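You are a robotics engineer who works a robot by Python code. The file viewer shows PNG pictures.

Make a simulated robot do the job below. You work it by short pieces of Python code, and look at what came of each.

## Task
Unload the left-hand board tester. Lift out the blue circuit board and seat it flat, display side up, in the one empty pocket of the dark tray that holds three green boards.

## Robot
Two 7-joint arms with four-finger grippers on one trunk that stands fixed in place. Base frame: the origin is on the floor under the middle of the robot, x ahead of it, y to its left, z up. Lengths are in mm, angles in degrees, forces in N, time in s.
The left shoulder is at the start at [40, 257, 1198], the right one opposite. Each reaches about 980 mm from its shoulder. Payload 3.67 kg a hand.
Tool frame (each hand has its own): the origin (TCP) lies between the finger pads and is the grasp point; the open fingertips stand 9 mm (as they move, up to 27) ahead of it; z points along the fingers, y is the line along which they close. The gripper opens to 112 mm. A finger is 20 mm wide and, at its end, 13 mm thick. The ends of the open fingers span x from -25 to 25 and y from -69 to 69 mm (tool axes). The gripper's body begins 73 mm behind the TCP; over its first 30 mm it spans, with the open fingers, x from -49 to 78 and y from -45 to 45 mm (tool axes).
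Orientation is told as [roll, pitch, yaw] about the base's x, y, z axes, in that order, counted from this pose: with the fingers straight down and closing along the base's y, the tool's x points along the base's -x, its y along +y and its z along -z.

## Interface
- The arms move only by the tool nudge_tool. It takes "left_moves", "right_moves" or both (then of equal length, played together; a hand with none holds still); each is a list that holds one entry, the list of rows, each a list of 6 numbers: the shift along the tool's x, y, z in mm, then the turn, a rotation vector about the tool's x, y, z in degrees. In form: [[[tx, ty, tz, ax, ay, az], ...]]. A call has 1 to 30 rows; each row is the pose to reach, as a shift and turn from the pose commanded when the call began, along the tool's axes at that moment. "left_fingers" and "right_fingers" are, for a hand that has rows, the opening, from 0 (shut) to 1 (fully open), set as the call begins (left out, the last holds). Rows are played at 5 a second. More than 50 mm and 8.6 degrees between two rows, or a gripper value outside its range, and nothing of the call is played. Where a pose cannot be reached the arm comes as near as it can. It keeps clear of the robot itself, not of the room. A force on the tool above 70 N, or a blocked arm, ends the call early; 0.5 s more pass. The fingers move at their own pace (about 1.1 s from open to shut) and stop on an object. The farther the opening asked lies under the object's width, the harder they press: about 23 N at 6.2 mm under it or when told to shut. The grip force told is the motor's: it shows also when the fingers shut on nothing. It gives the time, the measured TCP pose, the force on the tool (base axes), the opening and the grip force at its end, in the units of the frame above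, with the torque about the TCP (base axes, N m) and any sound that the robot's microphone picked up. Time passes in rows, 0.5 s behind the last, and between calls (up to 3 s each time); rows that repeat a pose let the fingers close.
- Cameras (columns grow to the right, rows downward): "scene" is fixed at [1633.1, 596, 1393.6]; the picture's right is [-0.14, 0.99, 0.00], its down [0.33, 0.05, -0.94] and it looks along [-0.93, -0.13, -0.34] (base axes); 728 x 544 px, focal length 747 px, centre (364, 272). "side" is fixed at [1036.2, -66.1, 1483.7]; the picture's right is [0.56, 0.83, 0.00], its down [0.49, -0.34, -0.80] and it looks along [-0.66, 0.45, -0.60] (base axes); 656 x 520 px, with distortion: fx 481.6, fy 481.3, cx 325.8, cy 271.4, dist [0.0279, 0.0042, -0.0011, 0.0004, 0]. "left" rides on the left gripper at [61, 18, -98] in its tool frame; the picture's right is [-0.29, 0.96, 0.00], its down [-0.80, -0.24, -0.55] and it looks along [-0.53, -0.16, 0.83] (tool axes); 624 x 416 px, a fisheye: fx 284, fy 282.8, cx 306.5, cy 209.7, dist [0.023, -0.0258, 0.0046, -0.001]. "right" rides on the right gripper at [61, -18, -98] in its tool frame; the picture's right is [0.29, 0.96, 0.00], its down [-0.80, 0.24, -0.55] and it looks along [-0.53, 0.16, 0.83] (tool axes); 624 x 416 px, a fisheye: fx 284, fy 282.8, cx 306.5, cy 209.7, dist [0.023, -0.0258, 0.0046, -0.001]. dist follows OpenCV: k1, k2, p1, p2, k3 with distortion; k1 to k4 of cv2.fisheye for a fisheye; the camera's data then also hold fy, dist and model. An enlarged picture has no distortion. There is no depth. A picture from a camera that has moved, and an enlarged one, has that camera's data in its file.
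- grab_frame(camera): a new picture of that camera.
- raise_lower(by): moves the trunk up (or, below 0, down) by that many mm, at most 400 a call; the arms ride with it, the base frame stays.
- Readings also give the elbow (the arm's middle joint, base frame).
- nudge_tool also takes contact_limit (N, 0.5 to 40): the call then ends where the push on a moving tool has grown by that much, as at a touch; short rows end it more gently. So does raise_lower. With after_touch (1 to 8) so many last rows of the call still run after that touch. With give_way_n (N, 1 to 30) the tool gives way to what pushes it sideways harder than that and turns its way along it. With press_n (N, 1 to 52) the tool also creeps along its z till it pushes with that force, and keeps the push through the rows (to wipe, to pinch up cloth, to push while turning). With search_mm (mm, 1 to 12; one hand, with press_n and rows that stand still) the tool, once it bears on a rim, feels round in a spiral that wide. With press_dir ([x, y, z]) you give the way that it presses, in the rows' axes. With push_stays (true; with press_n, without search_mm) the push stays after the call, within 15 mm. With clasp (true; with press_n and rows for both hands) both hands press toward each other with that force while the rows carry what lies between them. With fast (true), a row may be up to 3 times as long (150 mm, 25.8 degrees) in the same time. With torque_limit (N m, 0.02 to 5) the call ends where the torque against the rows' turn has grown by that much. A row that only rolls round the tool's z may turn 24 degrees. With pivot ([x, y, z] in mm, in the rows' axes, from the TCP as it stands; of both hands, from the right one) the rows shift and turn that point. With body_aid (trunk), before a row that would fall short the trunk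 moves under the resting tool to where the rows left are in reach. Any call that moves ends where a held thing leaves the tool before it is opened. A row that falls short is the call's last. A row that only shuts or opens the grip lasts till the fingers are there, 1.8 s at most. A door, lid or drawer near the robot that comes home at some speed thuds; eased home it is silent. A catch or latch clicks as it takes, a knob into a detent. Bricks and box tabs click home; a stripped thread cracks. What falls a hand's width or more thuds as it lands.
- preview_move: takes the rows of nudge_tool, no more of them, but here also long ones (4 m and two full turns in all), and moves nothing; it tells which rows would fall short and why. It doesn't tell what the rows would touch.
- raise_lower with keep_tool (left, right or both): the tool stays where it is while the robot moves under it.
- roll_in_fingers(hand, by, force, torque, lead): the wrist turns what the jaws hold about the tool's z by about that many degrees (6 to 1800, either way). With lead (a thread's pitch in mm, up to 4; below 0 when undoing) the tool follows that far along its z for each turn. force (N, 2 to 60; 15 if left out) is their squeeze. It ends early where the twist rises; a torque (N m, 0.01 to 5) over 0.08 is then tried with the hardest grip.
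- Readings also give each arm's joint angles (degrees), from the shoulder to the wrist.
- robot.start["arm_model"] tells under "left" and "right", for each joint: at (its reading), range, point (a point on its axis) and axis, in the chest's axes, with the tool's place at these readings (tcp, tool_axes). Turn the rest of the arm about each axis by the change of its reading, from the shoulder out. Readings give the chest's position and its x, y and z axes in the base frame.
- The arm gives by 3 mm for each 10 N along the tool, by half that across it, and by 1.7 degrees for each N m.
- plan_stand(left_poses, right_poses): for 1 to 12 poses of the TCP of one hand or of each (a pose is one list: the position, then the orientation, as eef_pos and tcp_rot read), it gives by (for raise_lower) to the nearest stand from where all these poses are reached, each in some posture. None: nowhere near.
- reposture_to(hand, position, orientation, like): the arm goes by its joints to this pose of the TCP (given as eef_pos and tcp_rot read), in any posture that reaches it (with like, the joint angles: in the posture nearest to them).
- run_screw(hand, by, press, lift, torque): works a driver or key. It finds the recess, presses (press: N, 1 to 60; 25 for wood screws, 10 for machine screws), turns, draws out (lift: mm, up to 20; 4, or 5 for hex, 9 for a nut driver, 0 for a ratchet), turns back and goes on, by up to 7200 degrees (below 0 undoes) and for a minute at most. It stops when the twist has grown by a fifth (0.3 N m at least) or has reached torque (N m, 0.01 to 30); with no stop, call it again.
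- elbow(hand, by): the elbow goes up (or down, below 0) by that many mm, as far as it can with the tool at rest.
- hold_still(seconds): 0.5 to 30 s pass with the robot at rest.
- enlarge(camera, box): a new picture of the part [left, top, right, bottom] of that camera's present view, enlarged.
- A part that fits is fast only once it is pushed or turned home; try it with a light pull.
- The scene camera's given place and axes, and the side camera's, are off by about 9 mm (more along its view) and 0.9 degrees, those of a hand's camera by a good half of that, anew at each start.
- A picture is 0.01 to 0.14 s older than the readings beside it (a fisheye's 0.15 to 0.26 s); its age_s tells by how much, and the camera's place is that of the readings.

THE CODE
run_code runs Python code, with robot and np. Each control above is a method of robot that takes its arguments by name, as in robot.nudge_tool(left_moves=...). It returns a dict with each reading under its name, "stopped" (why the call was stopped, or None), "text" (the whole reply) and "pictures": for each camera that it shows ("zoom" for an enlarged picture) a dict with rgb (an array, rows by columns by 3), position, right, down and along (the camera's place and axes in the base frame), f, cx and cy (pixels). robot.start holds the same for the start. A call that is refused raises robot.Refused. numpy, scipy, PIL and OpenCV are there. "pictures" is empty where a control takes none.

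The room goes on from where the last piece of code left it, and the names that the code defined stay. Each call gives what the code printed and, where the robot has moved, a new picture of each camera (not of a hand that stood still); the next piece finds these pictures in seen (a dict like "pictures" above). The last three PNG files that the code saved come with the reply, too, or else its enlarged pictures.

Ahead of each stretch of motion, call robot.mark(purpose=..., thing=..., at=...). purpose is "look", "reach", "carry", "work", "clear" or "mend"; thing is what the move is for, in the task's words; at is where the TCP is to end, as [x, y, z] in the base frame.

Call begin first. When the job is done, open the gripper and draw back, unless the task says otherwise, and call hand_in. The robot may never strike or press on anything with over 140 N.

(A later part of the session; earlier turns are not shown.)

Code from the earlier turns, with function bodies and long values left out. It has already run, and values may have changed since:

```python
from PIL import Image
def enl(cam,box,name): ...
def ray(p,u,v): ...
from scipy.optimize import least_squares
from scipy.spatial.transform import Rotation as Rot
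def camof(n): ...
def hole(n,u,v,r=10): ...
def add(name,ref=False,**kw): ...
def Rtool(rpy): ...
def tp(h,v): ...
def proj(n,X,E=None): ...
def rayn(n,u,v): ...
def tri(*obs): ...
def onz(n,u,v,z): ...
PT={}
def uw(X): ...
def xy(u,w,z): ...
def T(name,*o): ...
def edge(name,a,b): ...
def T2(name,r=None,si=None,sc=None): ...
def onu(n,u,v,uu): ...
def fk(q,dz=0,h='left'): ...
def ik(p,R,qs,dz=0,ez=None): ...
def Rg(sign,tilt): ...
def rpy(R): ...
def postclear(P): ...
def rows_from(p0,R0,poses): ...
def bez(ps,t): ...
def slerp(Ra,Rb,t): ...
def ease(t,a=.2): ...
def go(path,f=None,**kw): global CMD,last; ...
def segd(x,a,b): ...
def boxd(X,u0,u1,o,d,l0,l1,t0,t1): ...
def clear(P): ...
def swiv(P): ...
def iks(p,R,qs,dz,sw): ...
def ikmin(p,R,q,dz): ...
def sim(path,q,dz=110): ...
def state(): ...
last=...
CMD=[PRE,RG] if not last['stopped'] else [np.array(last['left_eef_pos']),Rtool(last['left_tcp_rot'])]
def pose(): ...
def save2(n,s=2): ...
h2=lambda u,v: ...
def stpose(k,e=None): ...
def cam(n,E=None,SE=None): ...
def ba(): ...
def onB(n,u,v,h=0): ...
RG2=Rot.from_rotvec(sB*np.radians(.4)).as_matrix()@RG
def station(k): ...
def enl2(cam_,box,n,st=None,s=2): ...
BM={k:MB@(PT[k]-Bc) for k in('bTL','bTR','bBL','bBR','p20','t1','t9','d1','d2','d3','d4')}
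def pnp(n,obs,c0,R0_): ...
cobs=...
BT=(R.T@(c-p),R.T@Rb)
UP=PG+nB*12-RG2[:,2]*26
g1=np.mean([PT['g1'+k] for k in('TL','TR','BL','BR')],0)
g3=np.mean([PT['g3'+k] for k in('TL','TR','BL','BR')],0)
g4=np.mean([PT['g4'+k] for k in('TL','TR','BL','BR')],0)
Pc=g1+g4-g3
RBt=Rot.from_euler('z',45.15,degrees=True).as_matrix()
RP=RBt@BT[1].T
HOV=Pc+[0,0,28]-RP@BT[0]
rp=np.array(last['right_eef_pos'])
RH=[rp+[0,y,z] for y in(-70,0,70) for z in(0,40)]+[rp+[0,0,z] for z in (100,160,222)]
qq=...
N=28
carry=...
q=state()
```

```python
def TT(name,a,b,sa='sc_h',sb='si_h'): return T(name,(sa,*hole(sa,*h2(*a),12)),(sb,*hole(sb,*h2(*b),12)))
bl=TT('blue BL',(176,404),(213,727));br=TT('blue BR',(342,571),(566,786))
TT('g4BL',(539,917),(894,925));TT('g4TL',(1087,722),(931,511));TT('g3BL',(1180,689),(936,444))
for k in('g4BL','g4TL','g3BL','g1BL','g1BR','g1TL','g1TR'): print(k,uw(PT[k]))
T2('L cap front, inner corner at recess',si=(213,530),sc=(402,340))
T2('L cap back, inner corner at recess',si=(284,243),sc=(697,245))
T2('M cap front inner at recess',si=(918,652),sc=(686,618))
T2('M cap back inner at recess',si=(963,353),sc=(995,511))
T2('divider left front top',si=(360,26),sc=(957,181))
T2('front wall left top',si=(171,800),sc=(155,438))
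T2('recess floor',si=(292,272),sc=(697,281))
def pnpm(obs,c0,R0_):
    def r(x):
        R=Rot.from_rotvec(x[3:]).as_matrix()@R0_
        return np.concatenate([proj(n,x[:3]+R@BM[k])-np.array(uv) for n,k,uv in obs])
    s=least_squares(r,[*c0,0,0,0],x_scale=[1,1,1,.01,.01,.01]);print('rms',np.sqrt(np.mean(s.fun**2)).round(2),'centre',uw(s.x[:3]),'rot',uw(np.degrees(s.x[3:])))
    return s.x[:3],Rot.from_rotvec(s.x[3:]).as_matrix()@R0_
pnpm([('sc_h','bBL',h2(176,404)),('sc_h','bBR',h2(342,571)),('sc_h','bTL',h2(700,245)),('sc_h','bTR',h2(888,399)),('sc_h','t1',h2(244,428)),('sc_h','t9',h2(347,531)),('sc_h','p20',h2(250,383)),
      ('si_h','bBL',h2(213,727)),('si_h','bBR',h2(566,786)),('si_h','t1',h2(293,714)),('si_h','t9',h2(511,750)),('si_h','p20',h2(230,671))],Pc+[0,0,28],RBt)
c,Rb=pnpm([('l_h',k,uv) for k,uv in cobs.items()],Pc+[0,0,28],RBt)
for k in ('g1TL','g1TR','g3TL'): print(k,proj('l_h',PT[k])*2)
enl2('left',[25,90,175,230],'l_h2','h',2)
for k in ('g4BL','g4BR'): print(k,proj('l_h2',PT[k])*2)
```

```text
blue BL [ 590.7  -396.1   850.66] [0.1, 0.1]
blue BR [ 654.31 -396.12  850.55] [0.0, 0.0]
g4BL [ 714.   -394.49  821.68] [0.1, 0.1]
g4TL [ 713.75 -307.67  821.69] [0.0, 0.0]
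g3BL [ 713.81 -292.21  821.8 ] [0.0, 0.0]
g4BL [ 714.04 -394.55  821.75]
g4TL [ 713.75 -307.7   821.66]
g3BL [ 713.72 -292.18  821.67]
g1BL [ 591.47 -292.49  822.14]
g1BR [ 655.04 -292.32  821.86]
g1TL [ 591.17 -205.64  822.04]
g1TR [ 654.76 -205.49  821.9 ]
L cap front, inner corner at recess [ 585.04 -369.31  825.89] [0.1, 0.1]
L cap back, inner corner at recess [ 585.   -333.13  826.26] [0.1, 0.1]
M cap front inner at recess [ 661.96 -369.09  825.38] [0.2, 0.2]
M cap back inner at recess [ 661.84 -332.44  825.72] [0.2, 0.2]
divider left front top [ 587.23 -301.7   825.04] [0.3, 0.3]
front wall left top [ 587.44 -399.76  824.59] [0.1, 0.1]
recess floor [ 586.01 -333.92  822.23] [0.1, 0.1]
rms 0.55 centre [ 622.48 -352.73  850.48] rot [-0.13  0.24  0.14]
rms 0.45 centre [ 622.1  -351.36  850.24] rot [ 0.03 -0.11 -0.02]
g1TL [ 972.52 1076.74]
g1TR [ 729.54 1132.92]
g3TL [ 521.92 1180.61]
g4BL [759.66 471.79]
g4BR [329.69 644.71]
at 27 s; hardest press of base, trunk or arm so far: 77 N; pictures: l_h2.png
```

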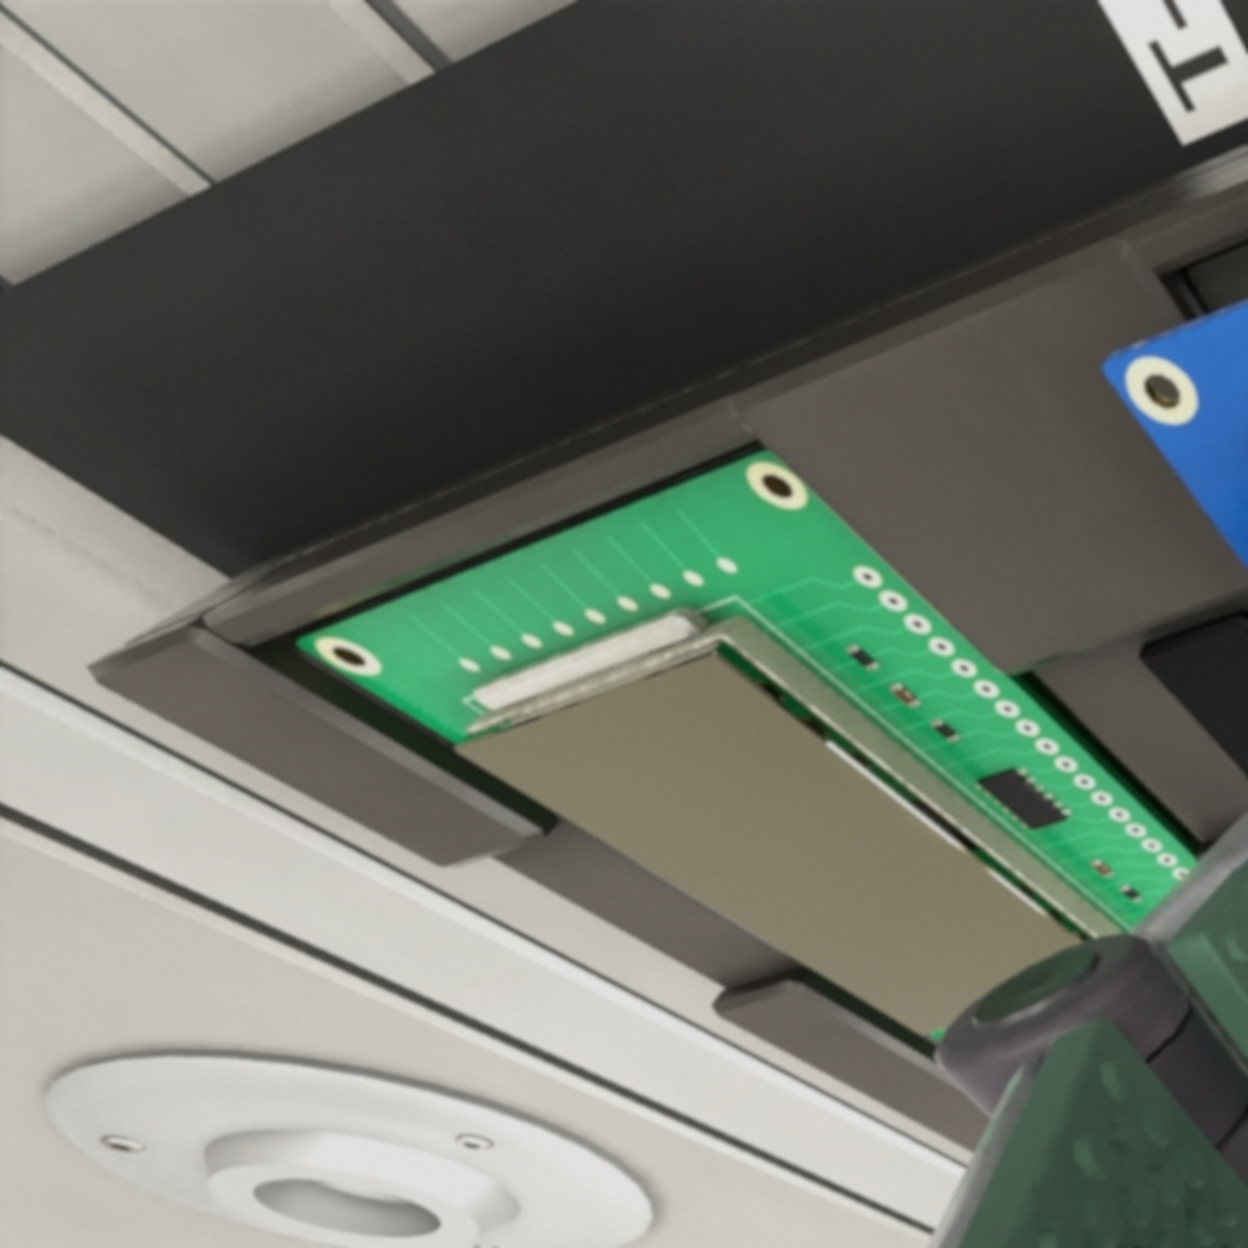

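```python
ob=[('l_h2','g4BL',h2(777,486)),('l_h2','g4BR',h2(348,657)),('l_h','g1TL',h2(973,1079)),('l_h','g1TR',h2(731,1135)),('l_h','g3TL',h2(525,1183))]
s=least_squares(lambda x:np.concatenate([proj(n,Pc+x[:3]+Rot.from_rotvec(x[3:]).as_matrix()@(PT[k]-Pc))-np.array(uv) for n,k,uv in ob]),np.zeros(6),x_scale=[1,1,1,.01,.01,.01])
dh=uw(Pc+s.x[:3]-c);print('hand cam: pocket minus board',dh,uw(np.degrees(s.x[3:])),np.abs(s.fun).max())
ds=np.array([.9,1.55,-28.4])
if np.abs(dh-ds).max()<1.5:
    d=(dh+ds)/2
    LOW=HOV+xy(d[0],d[1],d[2]+8.5)
    robot.mark(purpose='carry',thing='blue circuit board',at=[float(x) for x in LOW])
    r=go([(HOV+xy(d[0]*a,d[1]*a,(d[2]+8.5)*t),RP) for a,t in((.6,.3),(1,.7),(1,.92),(1,1))],contact_limit=5)
    station('lo')
    enl2('left',[150,5,425,290],'l_lo','lo');enl2('scene',[120,380,240,470],'sc_lo');enl2('side',[280,410,400,505],'si_lo')
```

```text
hand cam: pocket minus board [  1.21   1.91 -28.6 ] [-0.04 -0.2  -0.06] 0.2492763594710823
t: 28.3
left_eef_pos: [680.3, 202.2, 855.4]
left_tcp_rot: [0.4, -16.9, 134.8]
left_wrist_force: [-0.7, -0.2, 1.3]
left_torque: [-0.01, -0.04, 0.0]
left_grip_width: 70.0
left_gripper_force: 22.3
left_joint angles: [51.2, -16.8, 23.1, 39.5, -40.1, -98.7, 133.4]
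left_elbow: [325.1, 168.1, 1120.9]
left joints allow a turn about the tool's z of: [320.0, -40.0]
trunk travel left (down, up): [-431.0, 83.0]
chest position: [6.9, 0.6, 1310.0]
chest axes: [[1.0, 0.0, -0.0056], [0.0, 1.0, -0.0002], [0.0056, 0.0002, 1.0]]
hardest press of base, trunk or arm so far: 77 N
stops so far: 1
stopped None uw [ 624.02 -338.07  855.4 ] err [0.17 0.15 0.67] [ 0.24 -0.06  0.  ]
post clearance 429
at 28 s; hardest press of base, trunk or arm so far: 77 N; pictures: scene, left, side, l_lo.png, sc_lo.png, si_lo.png
```

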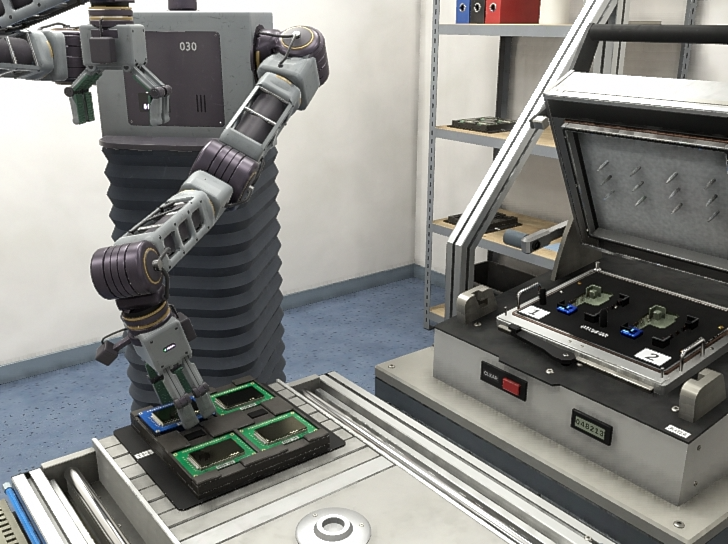

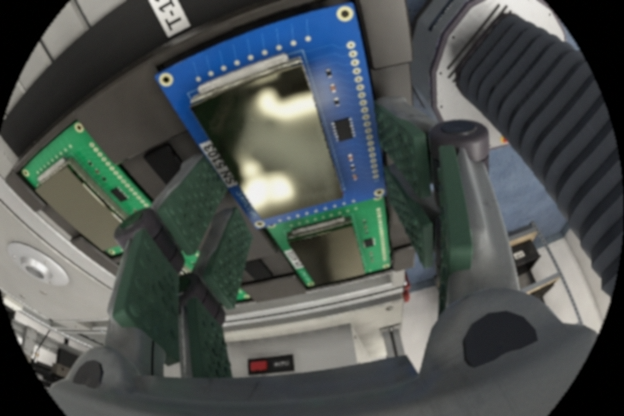

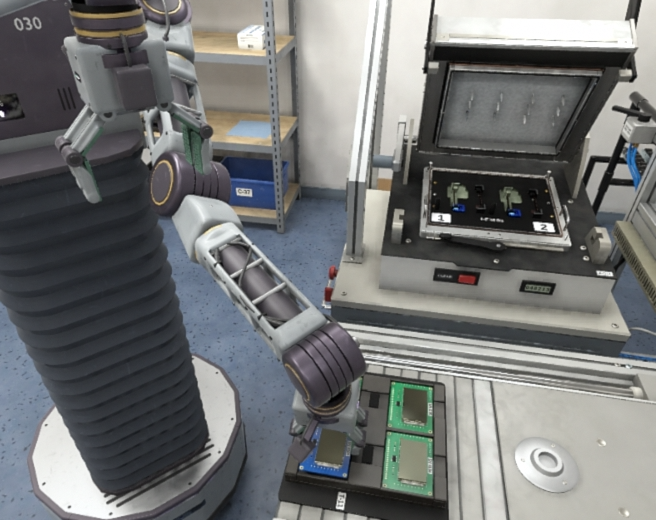

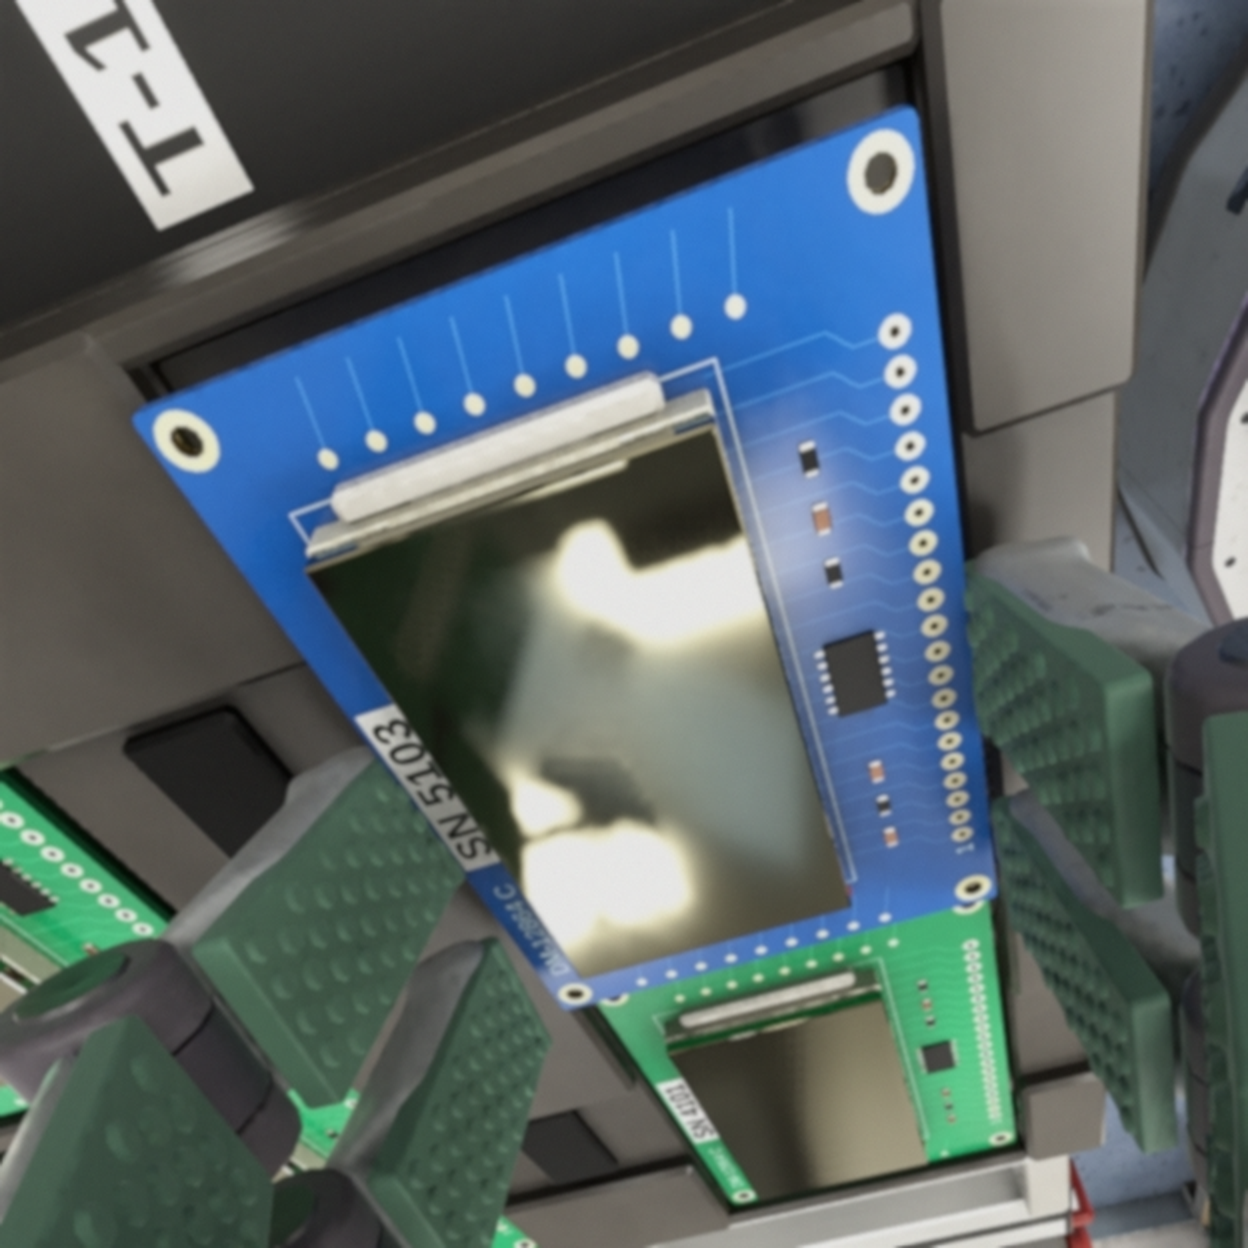

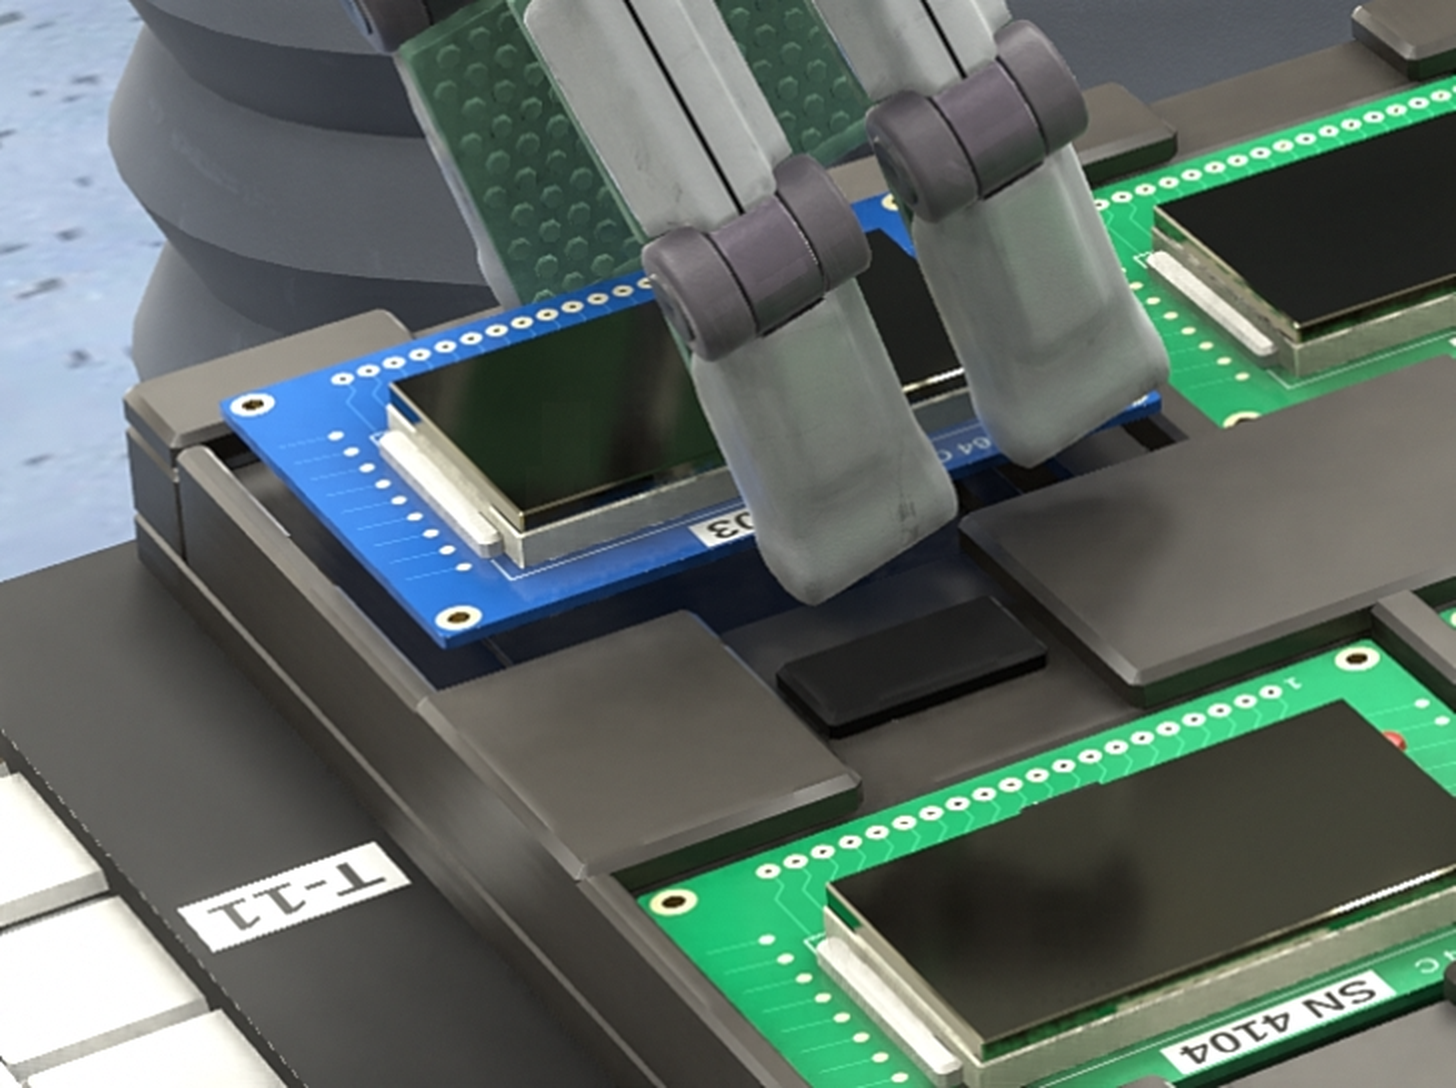

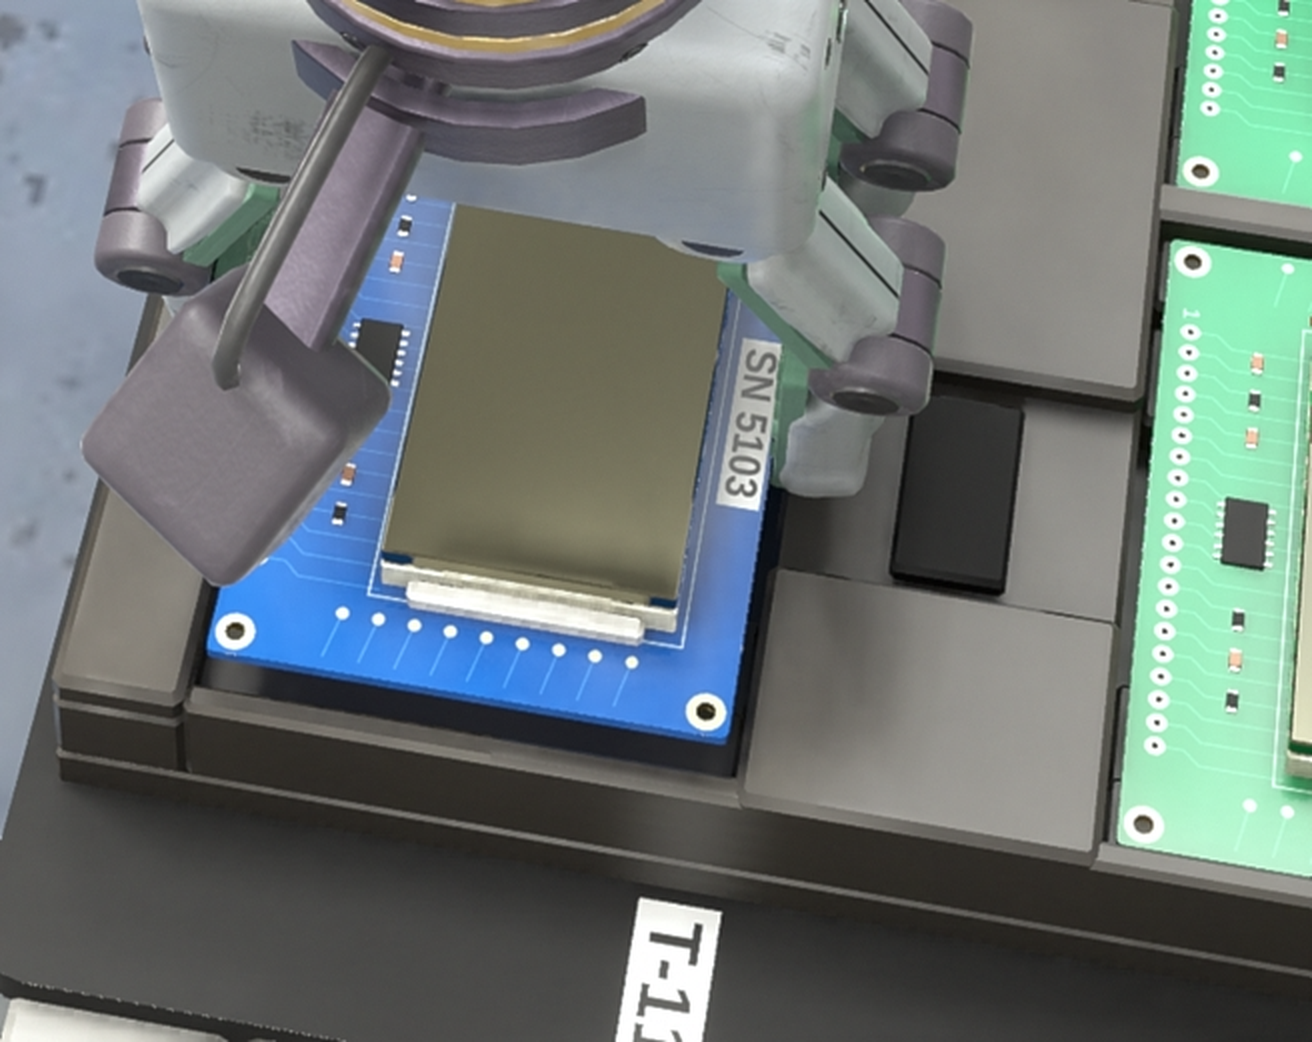

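```python
c,Rb=pnpm([('sc_lo','bBL',h2(252,404)),('sc_lo','bBR',h2(458,617)),('sc_lo','bTL',h2(903,202)),('sc_lo','t1',h2(335,436)),('sc_lo','t9',h2(464,567)),('sc_lo','p20',h2(343,379)),
      ('si_lo','bBL',h2(235,631)),('si_lo','bBR',h2(706,711)),('si_lo','t1',h2(342,613)),('si_lo','t9',h2(632,662))],Pc+[0,0,8],RBt)
d=uw(Pc-c);print(d)
if np.abs(d[:2]).max()<1:
    SET=LOW+xy(d[0],d[1],-5.5)
    robot.mark(purpose='carry',thing='blue circuit board',at=[float(x) for x in SET])
    r=go([(LOW+xy(d[0],d[1],-z),RP) for z in (1.5,2.7,3.5,4.2,4.9,5.5)],contact_limit=3)
    enl2('scene',[120,380,240,470],'sc_s');enl2('side',[280,410,400,505],'si_s')
```

```text
rms 0.37 centre [ 623.95 -351.49  830.93] rot [-0.03  0.   -0.07]
[-0.55  0.24 -8.86]
t: 29.4
left_eef_pos: [680.5, 200.3, 854.2]
left_tcp_rot: [0.2, -16.7, 134.8]
left_wrist_force: [0.2, 0.6, 1.3]
left_torque: [0.03, -0.06, -0.03]
left_grip_width: 70.0
left_gripper_force: 22.5
left_joint angles: [50.9, -17.0, 22.9, 40.2, -40.1, -98.8, 133.3]
left_elbow: [318.8, 166.4, 1120.5]
left joints allow a turn about the tool's z of: [320.0, -40.0]
trunk travel left (down, up): [-431.0, 83.0]
chest position: [7.0, 0.6, 1310.0]
chest axes: [[1.0, 0.0, -0.0056], [0.0, 1.0, -0.0002], [0.0056, 0.0002, 1.0]]
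hardest press of base, trunk or arm so far: 77 N
stops so far: 1
stopped in row 3 (left hand): the force on the tool changed by as much as was asked; the commanded pose now lies on the row's line, as far along as the tool got
stopped stopped in row 3 (left hand): the force on the tool changed by as much as was asked; the commanded pose now lies on the row's line, as far along as the tool got uw [ 622.82 -339.55  854.2 ] err [-0.49 -1.58  4.97] [ 0.04 -0.25 -0.05]
post clearance 430
at 29 s; hardest press of base, trunk or arm so far: 77 N; pictures: scene, side, sc_s.png, si_s.png
```

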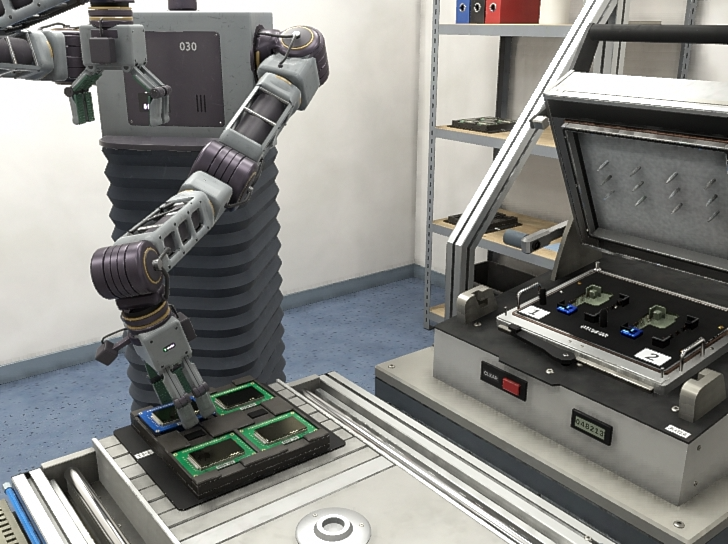

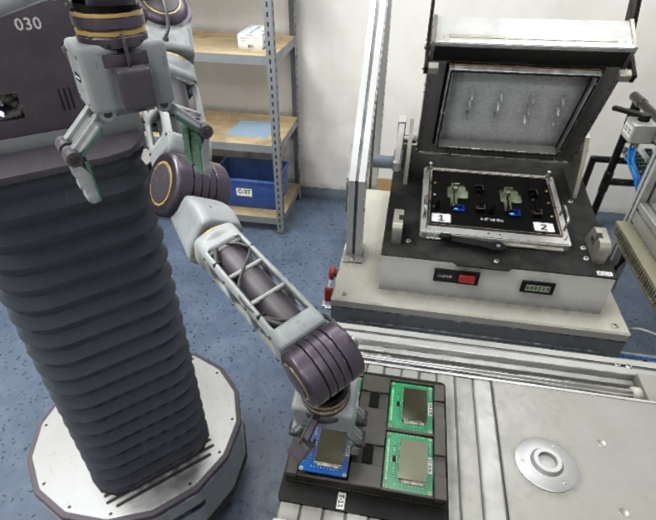

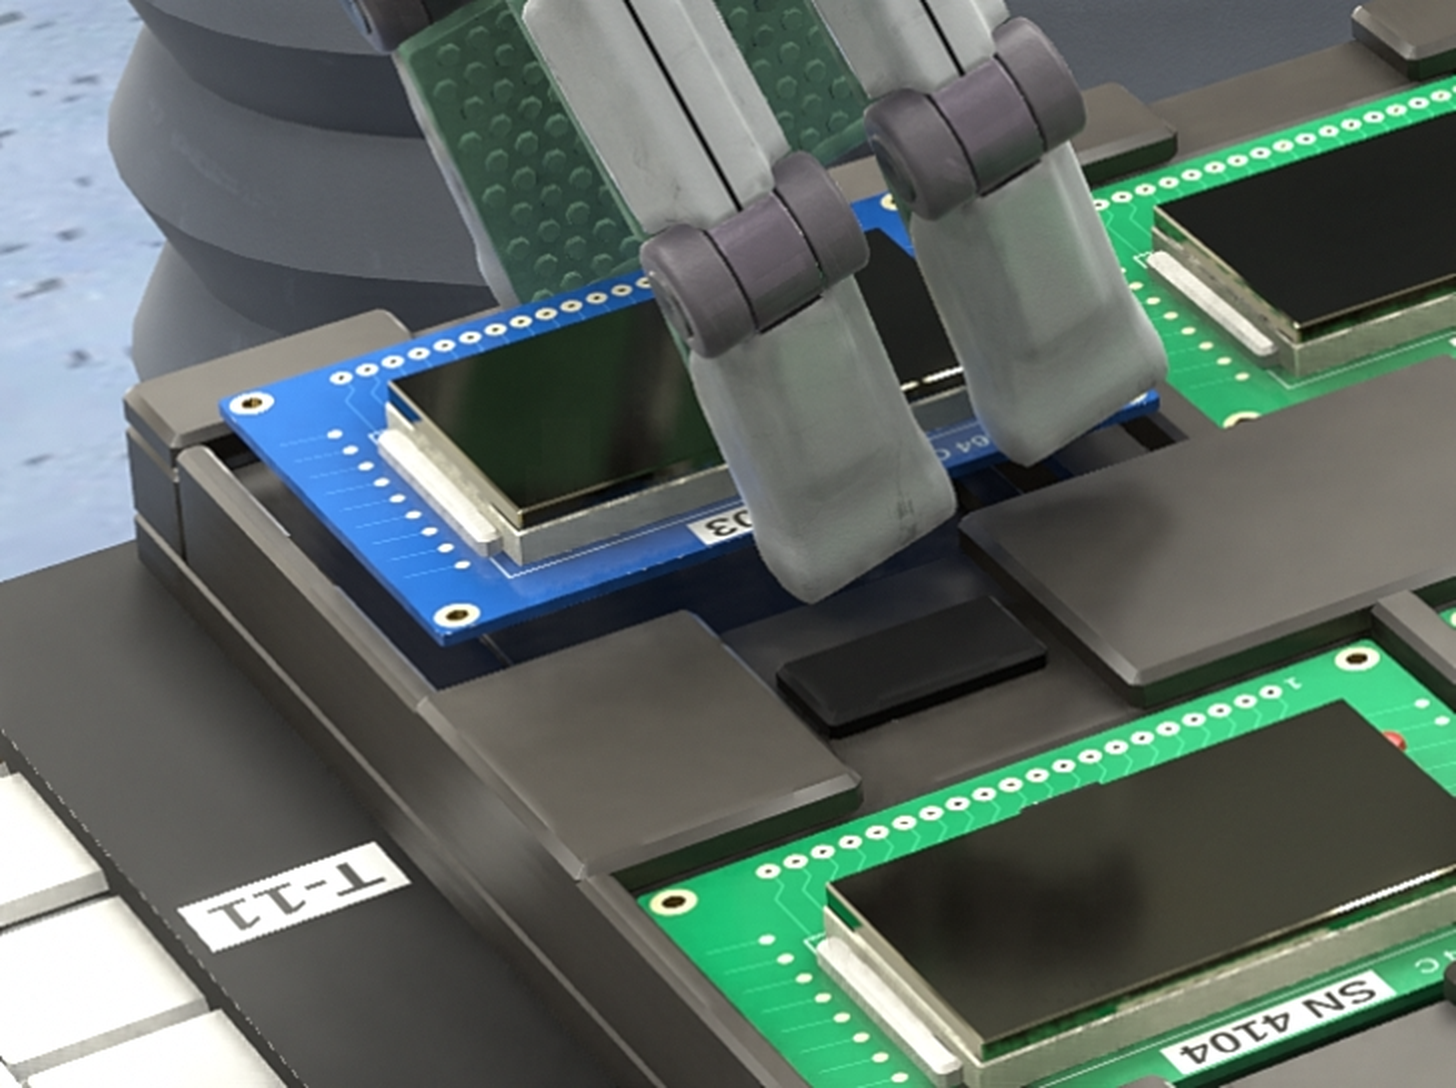

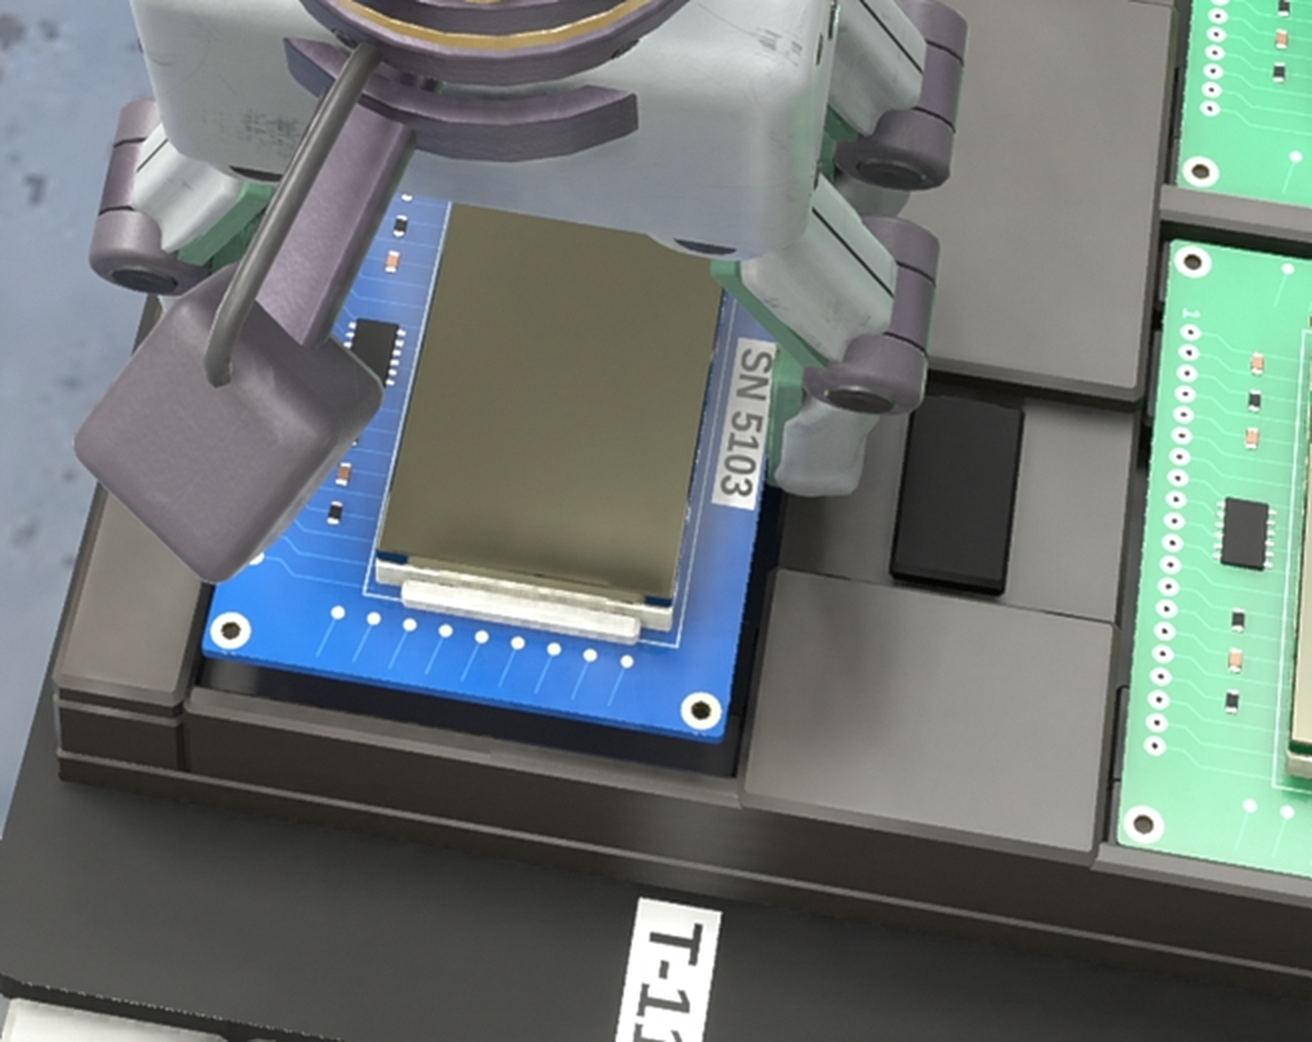

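```python
T('right fingertip',('sc_s',*h2(812,602)),('si_s',*h2(835,492)))
g=robot.grab_frame(camera='right')['pictures']['right'];Image.fromarray(g['rgb']).save('rr.png')
enl2('right',[305,145,375,210],'r_s')
```

```text
right fingertip [ 667.98 -356.03  825.03] [0.0, 0.0]
at 29 s; hardest press of base, trunk or arm so far: 77 N; pictures: rr.png, r_s.png
```

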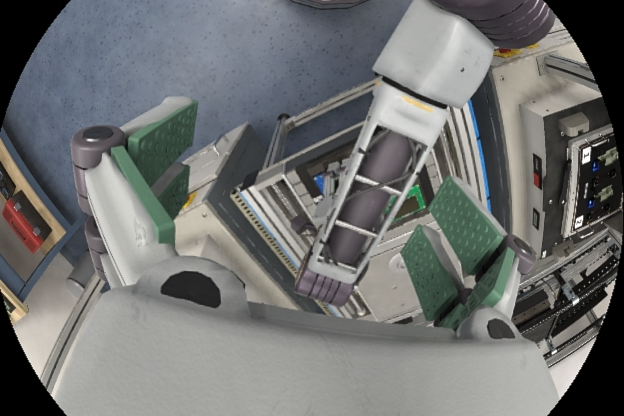

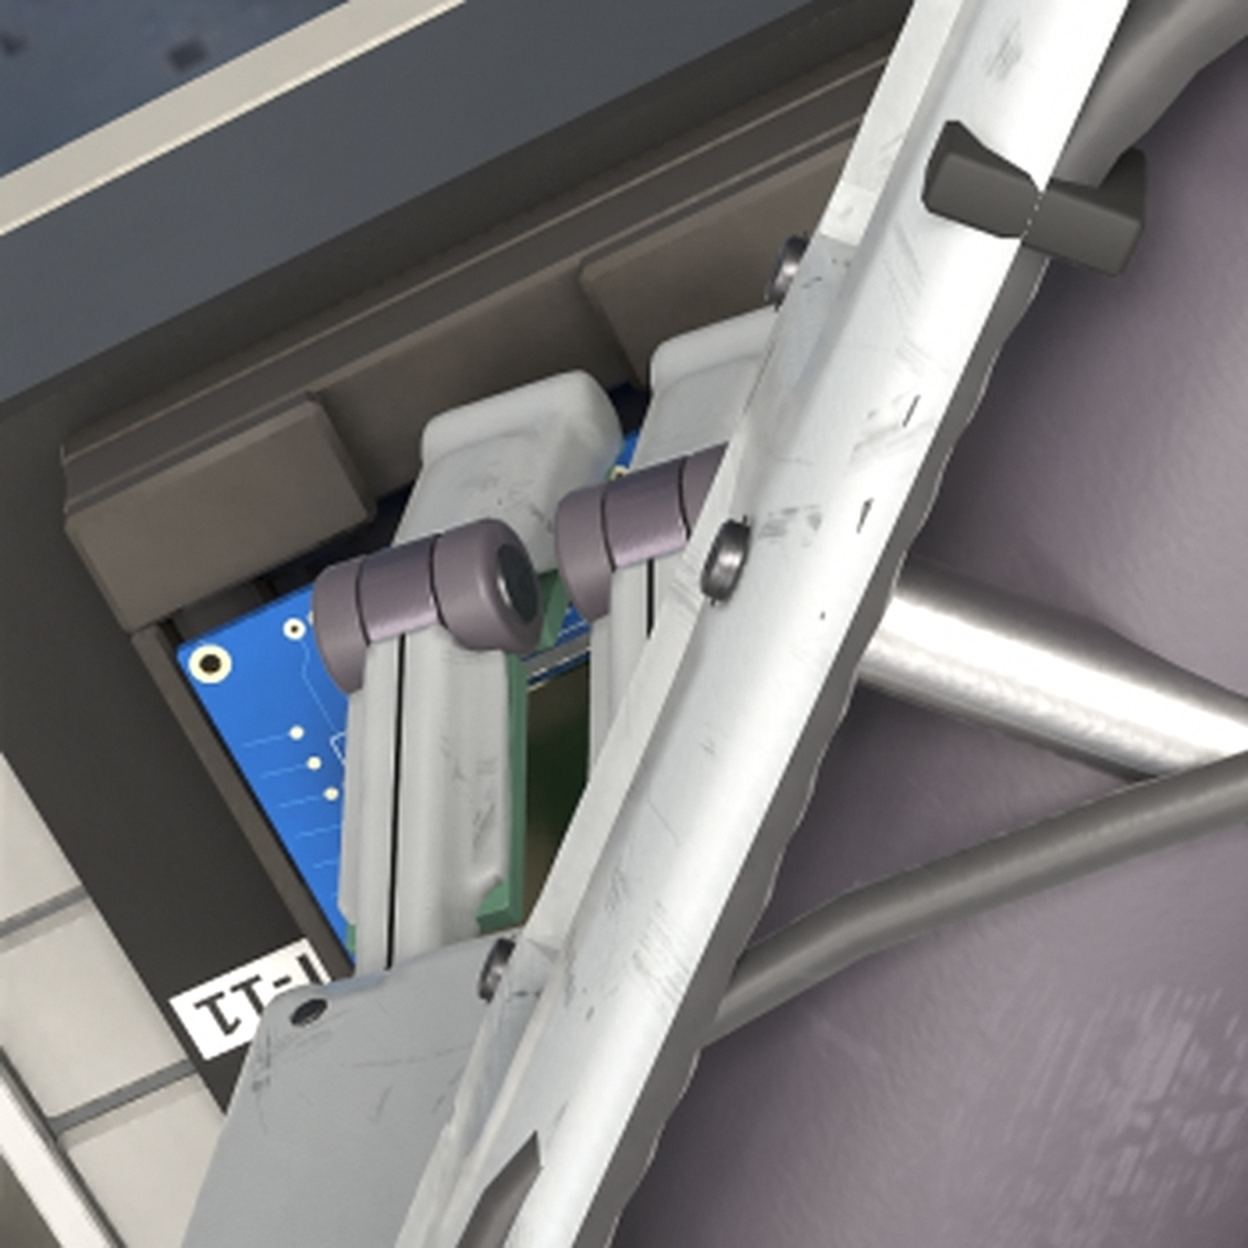

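```python
c,Rb=pnpm([('sc_s','bBL',h2(251,403)),('sc_s','bBR',h2(456,614)),('sc_s','bTL',h2(901,202)),('sc_s','t1',h2(334,435)),('sc_s','t9',h2(462,565)),('sc_s','p20',h2(341,378)),
      ('si_s','bBL',h2(231,631)),('si_s','bBR',h2(701,709)),('si_s','t1',h2(338,612)),('si_s','t9',h2(627,661))],Pc+[0,0,8],RBt)
d=uw(Pc-c);print(d)
if np.abs(d[:2]).max()<.7:
    robot.mark(purpose='clear',thing='blue circuit board',at=[float(x) for x in CMD[0]])
    r=go([tuple(CMD)]*2,76)
    enl2('scene',[120,380,240,470],'sc_r');enl2('side',[280,410,400,505],'si_r')
```

```text
rms 0.37 centre [ 623.32 -351.45  830.83] rot [-0.1  -0.22 -0.06]
[ 0.09  0.2  -8.76]
t: 30.1
left_eef_pos: [680.2, 201.8, 855.5]
left_tcp_rot: [0.3, -16.8, 134.8]
left_wrist_force: [0.5, -0.2, 0.2]
left_mean force: [-0.23, 0.1, 0.33]
left_torque: [0.01, -0.01, -0.05]
left_grip_width: 76.3
left_gripper_force: 0.1
left_joint angles: [50.9, -16.9, 23.0, 40.0, -40.1, -98.8, 133.2]
left_elbow: [322.8, 165.7, 1121.3]
left joints allow a turn about the tool's z of: [320.0, -40.0]
trunk travel left (down, up): [-431.0, 83.0]
chest position: [6.8, 0.6, 1310.0]
chest axes: [[1.0, 0.0, -0.0055], [0.0, 1.0, -0.0002], [0.0055, 0.0002, 1.0]]
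hardest press of base, trunk or arm so far: 77 N
stops so far: 1
stopped None uw [ 623.67 -338.28  855.5 ] err [0.85 1.27 1.3 ] [0.1  0.1  0.03]
post clearance 429
at 30 s; hardest press of base, trunk or arm so far: 77 N; pictures: scene, left, side, sc_r.png, si_r.png
```

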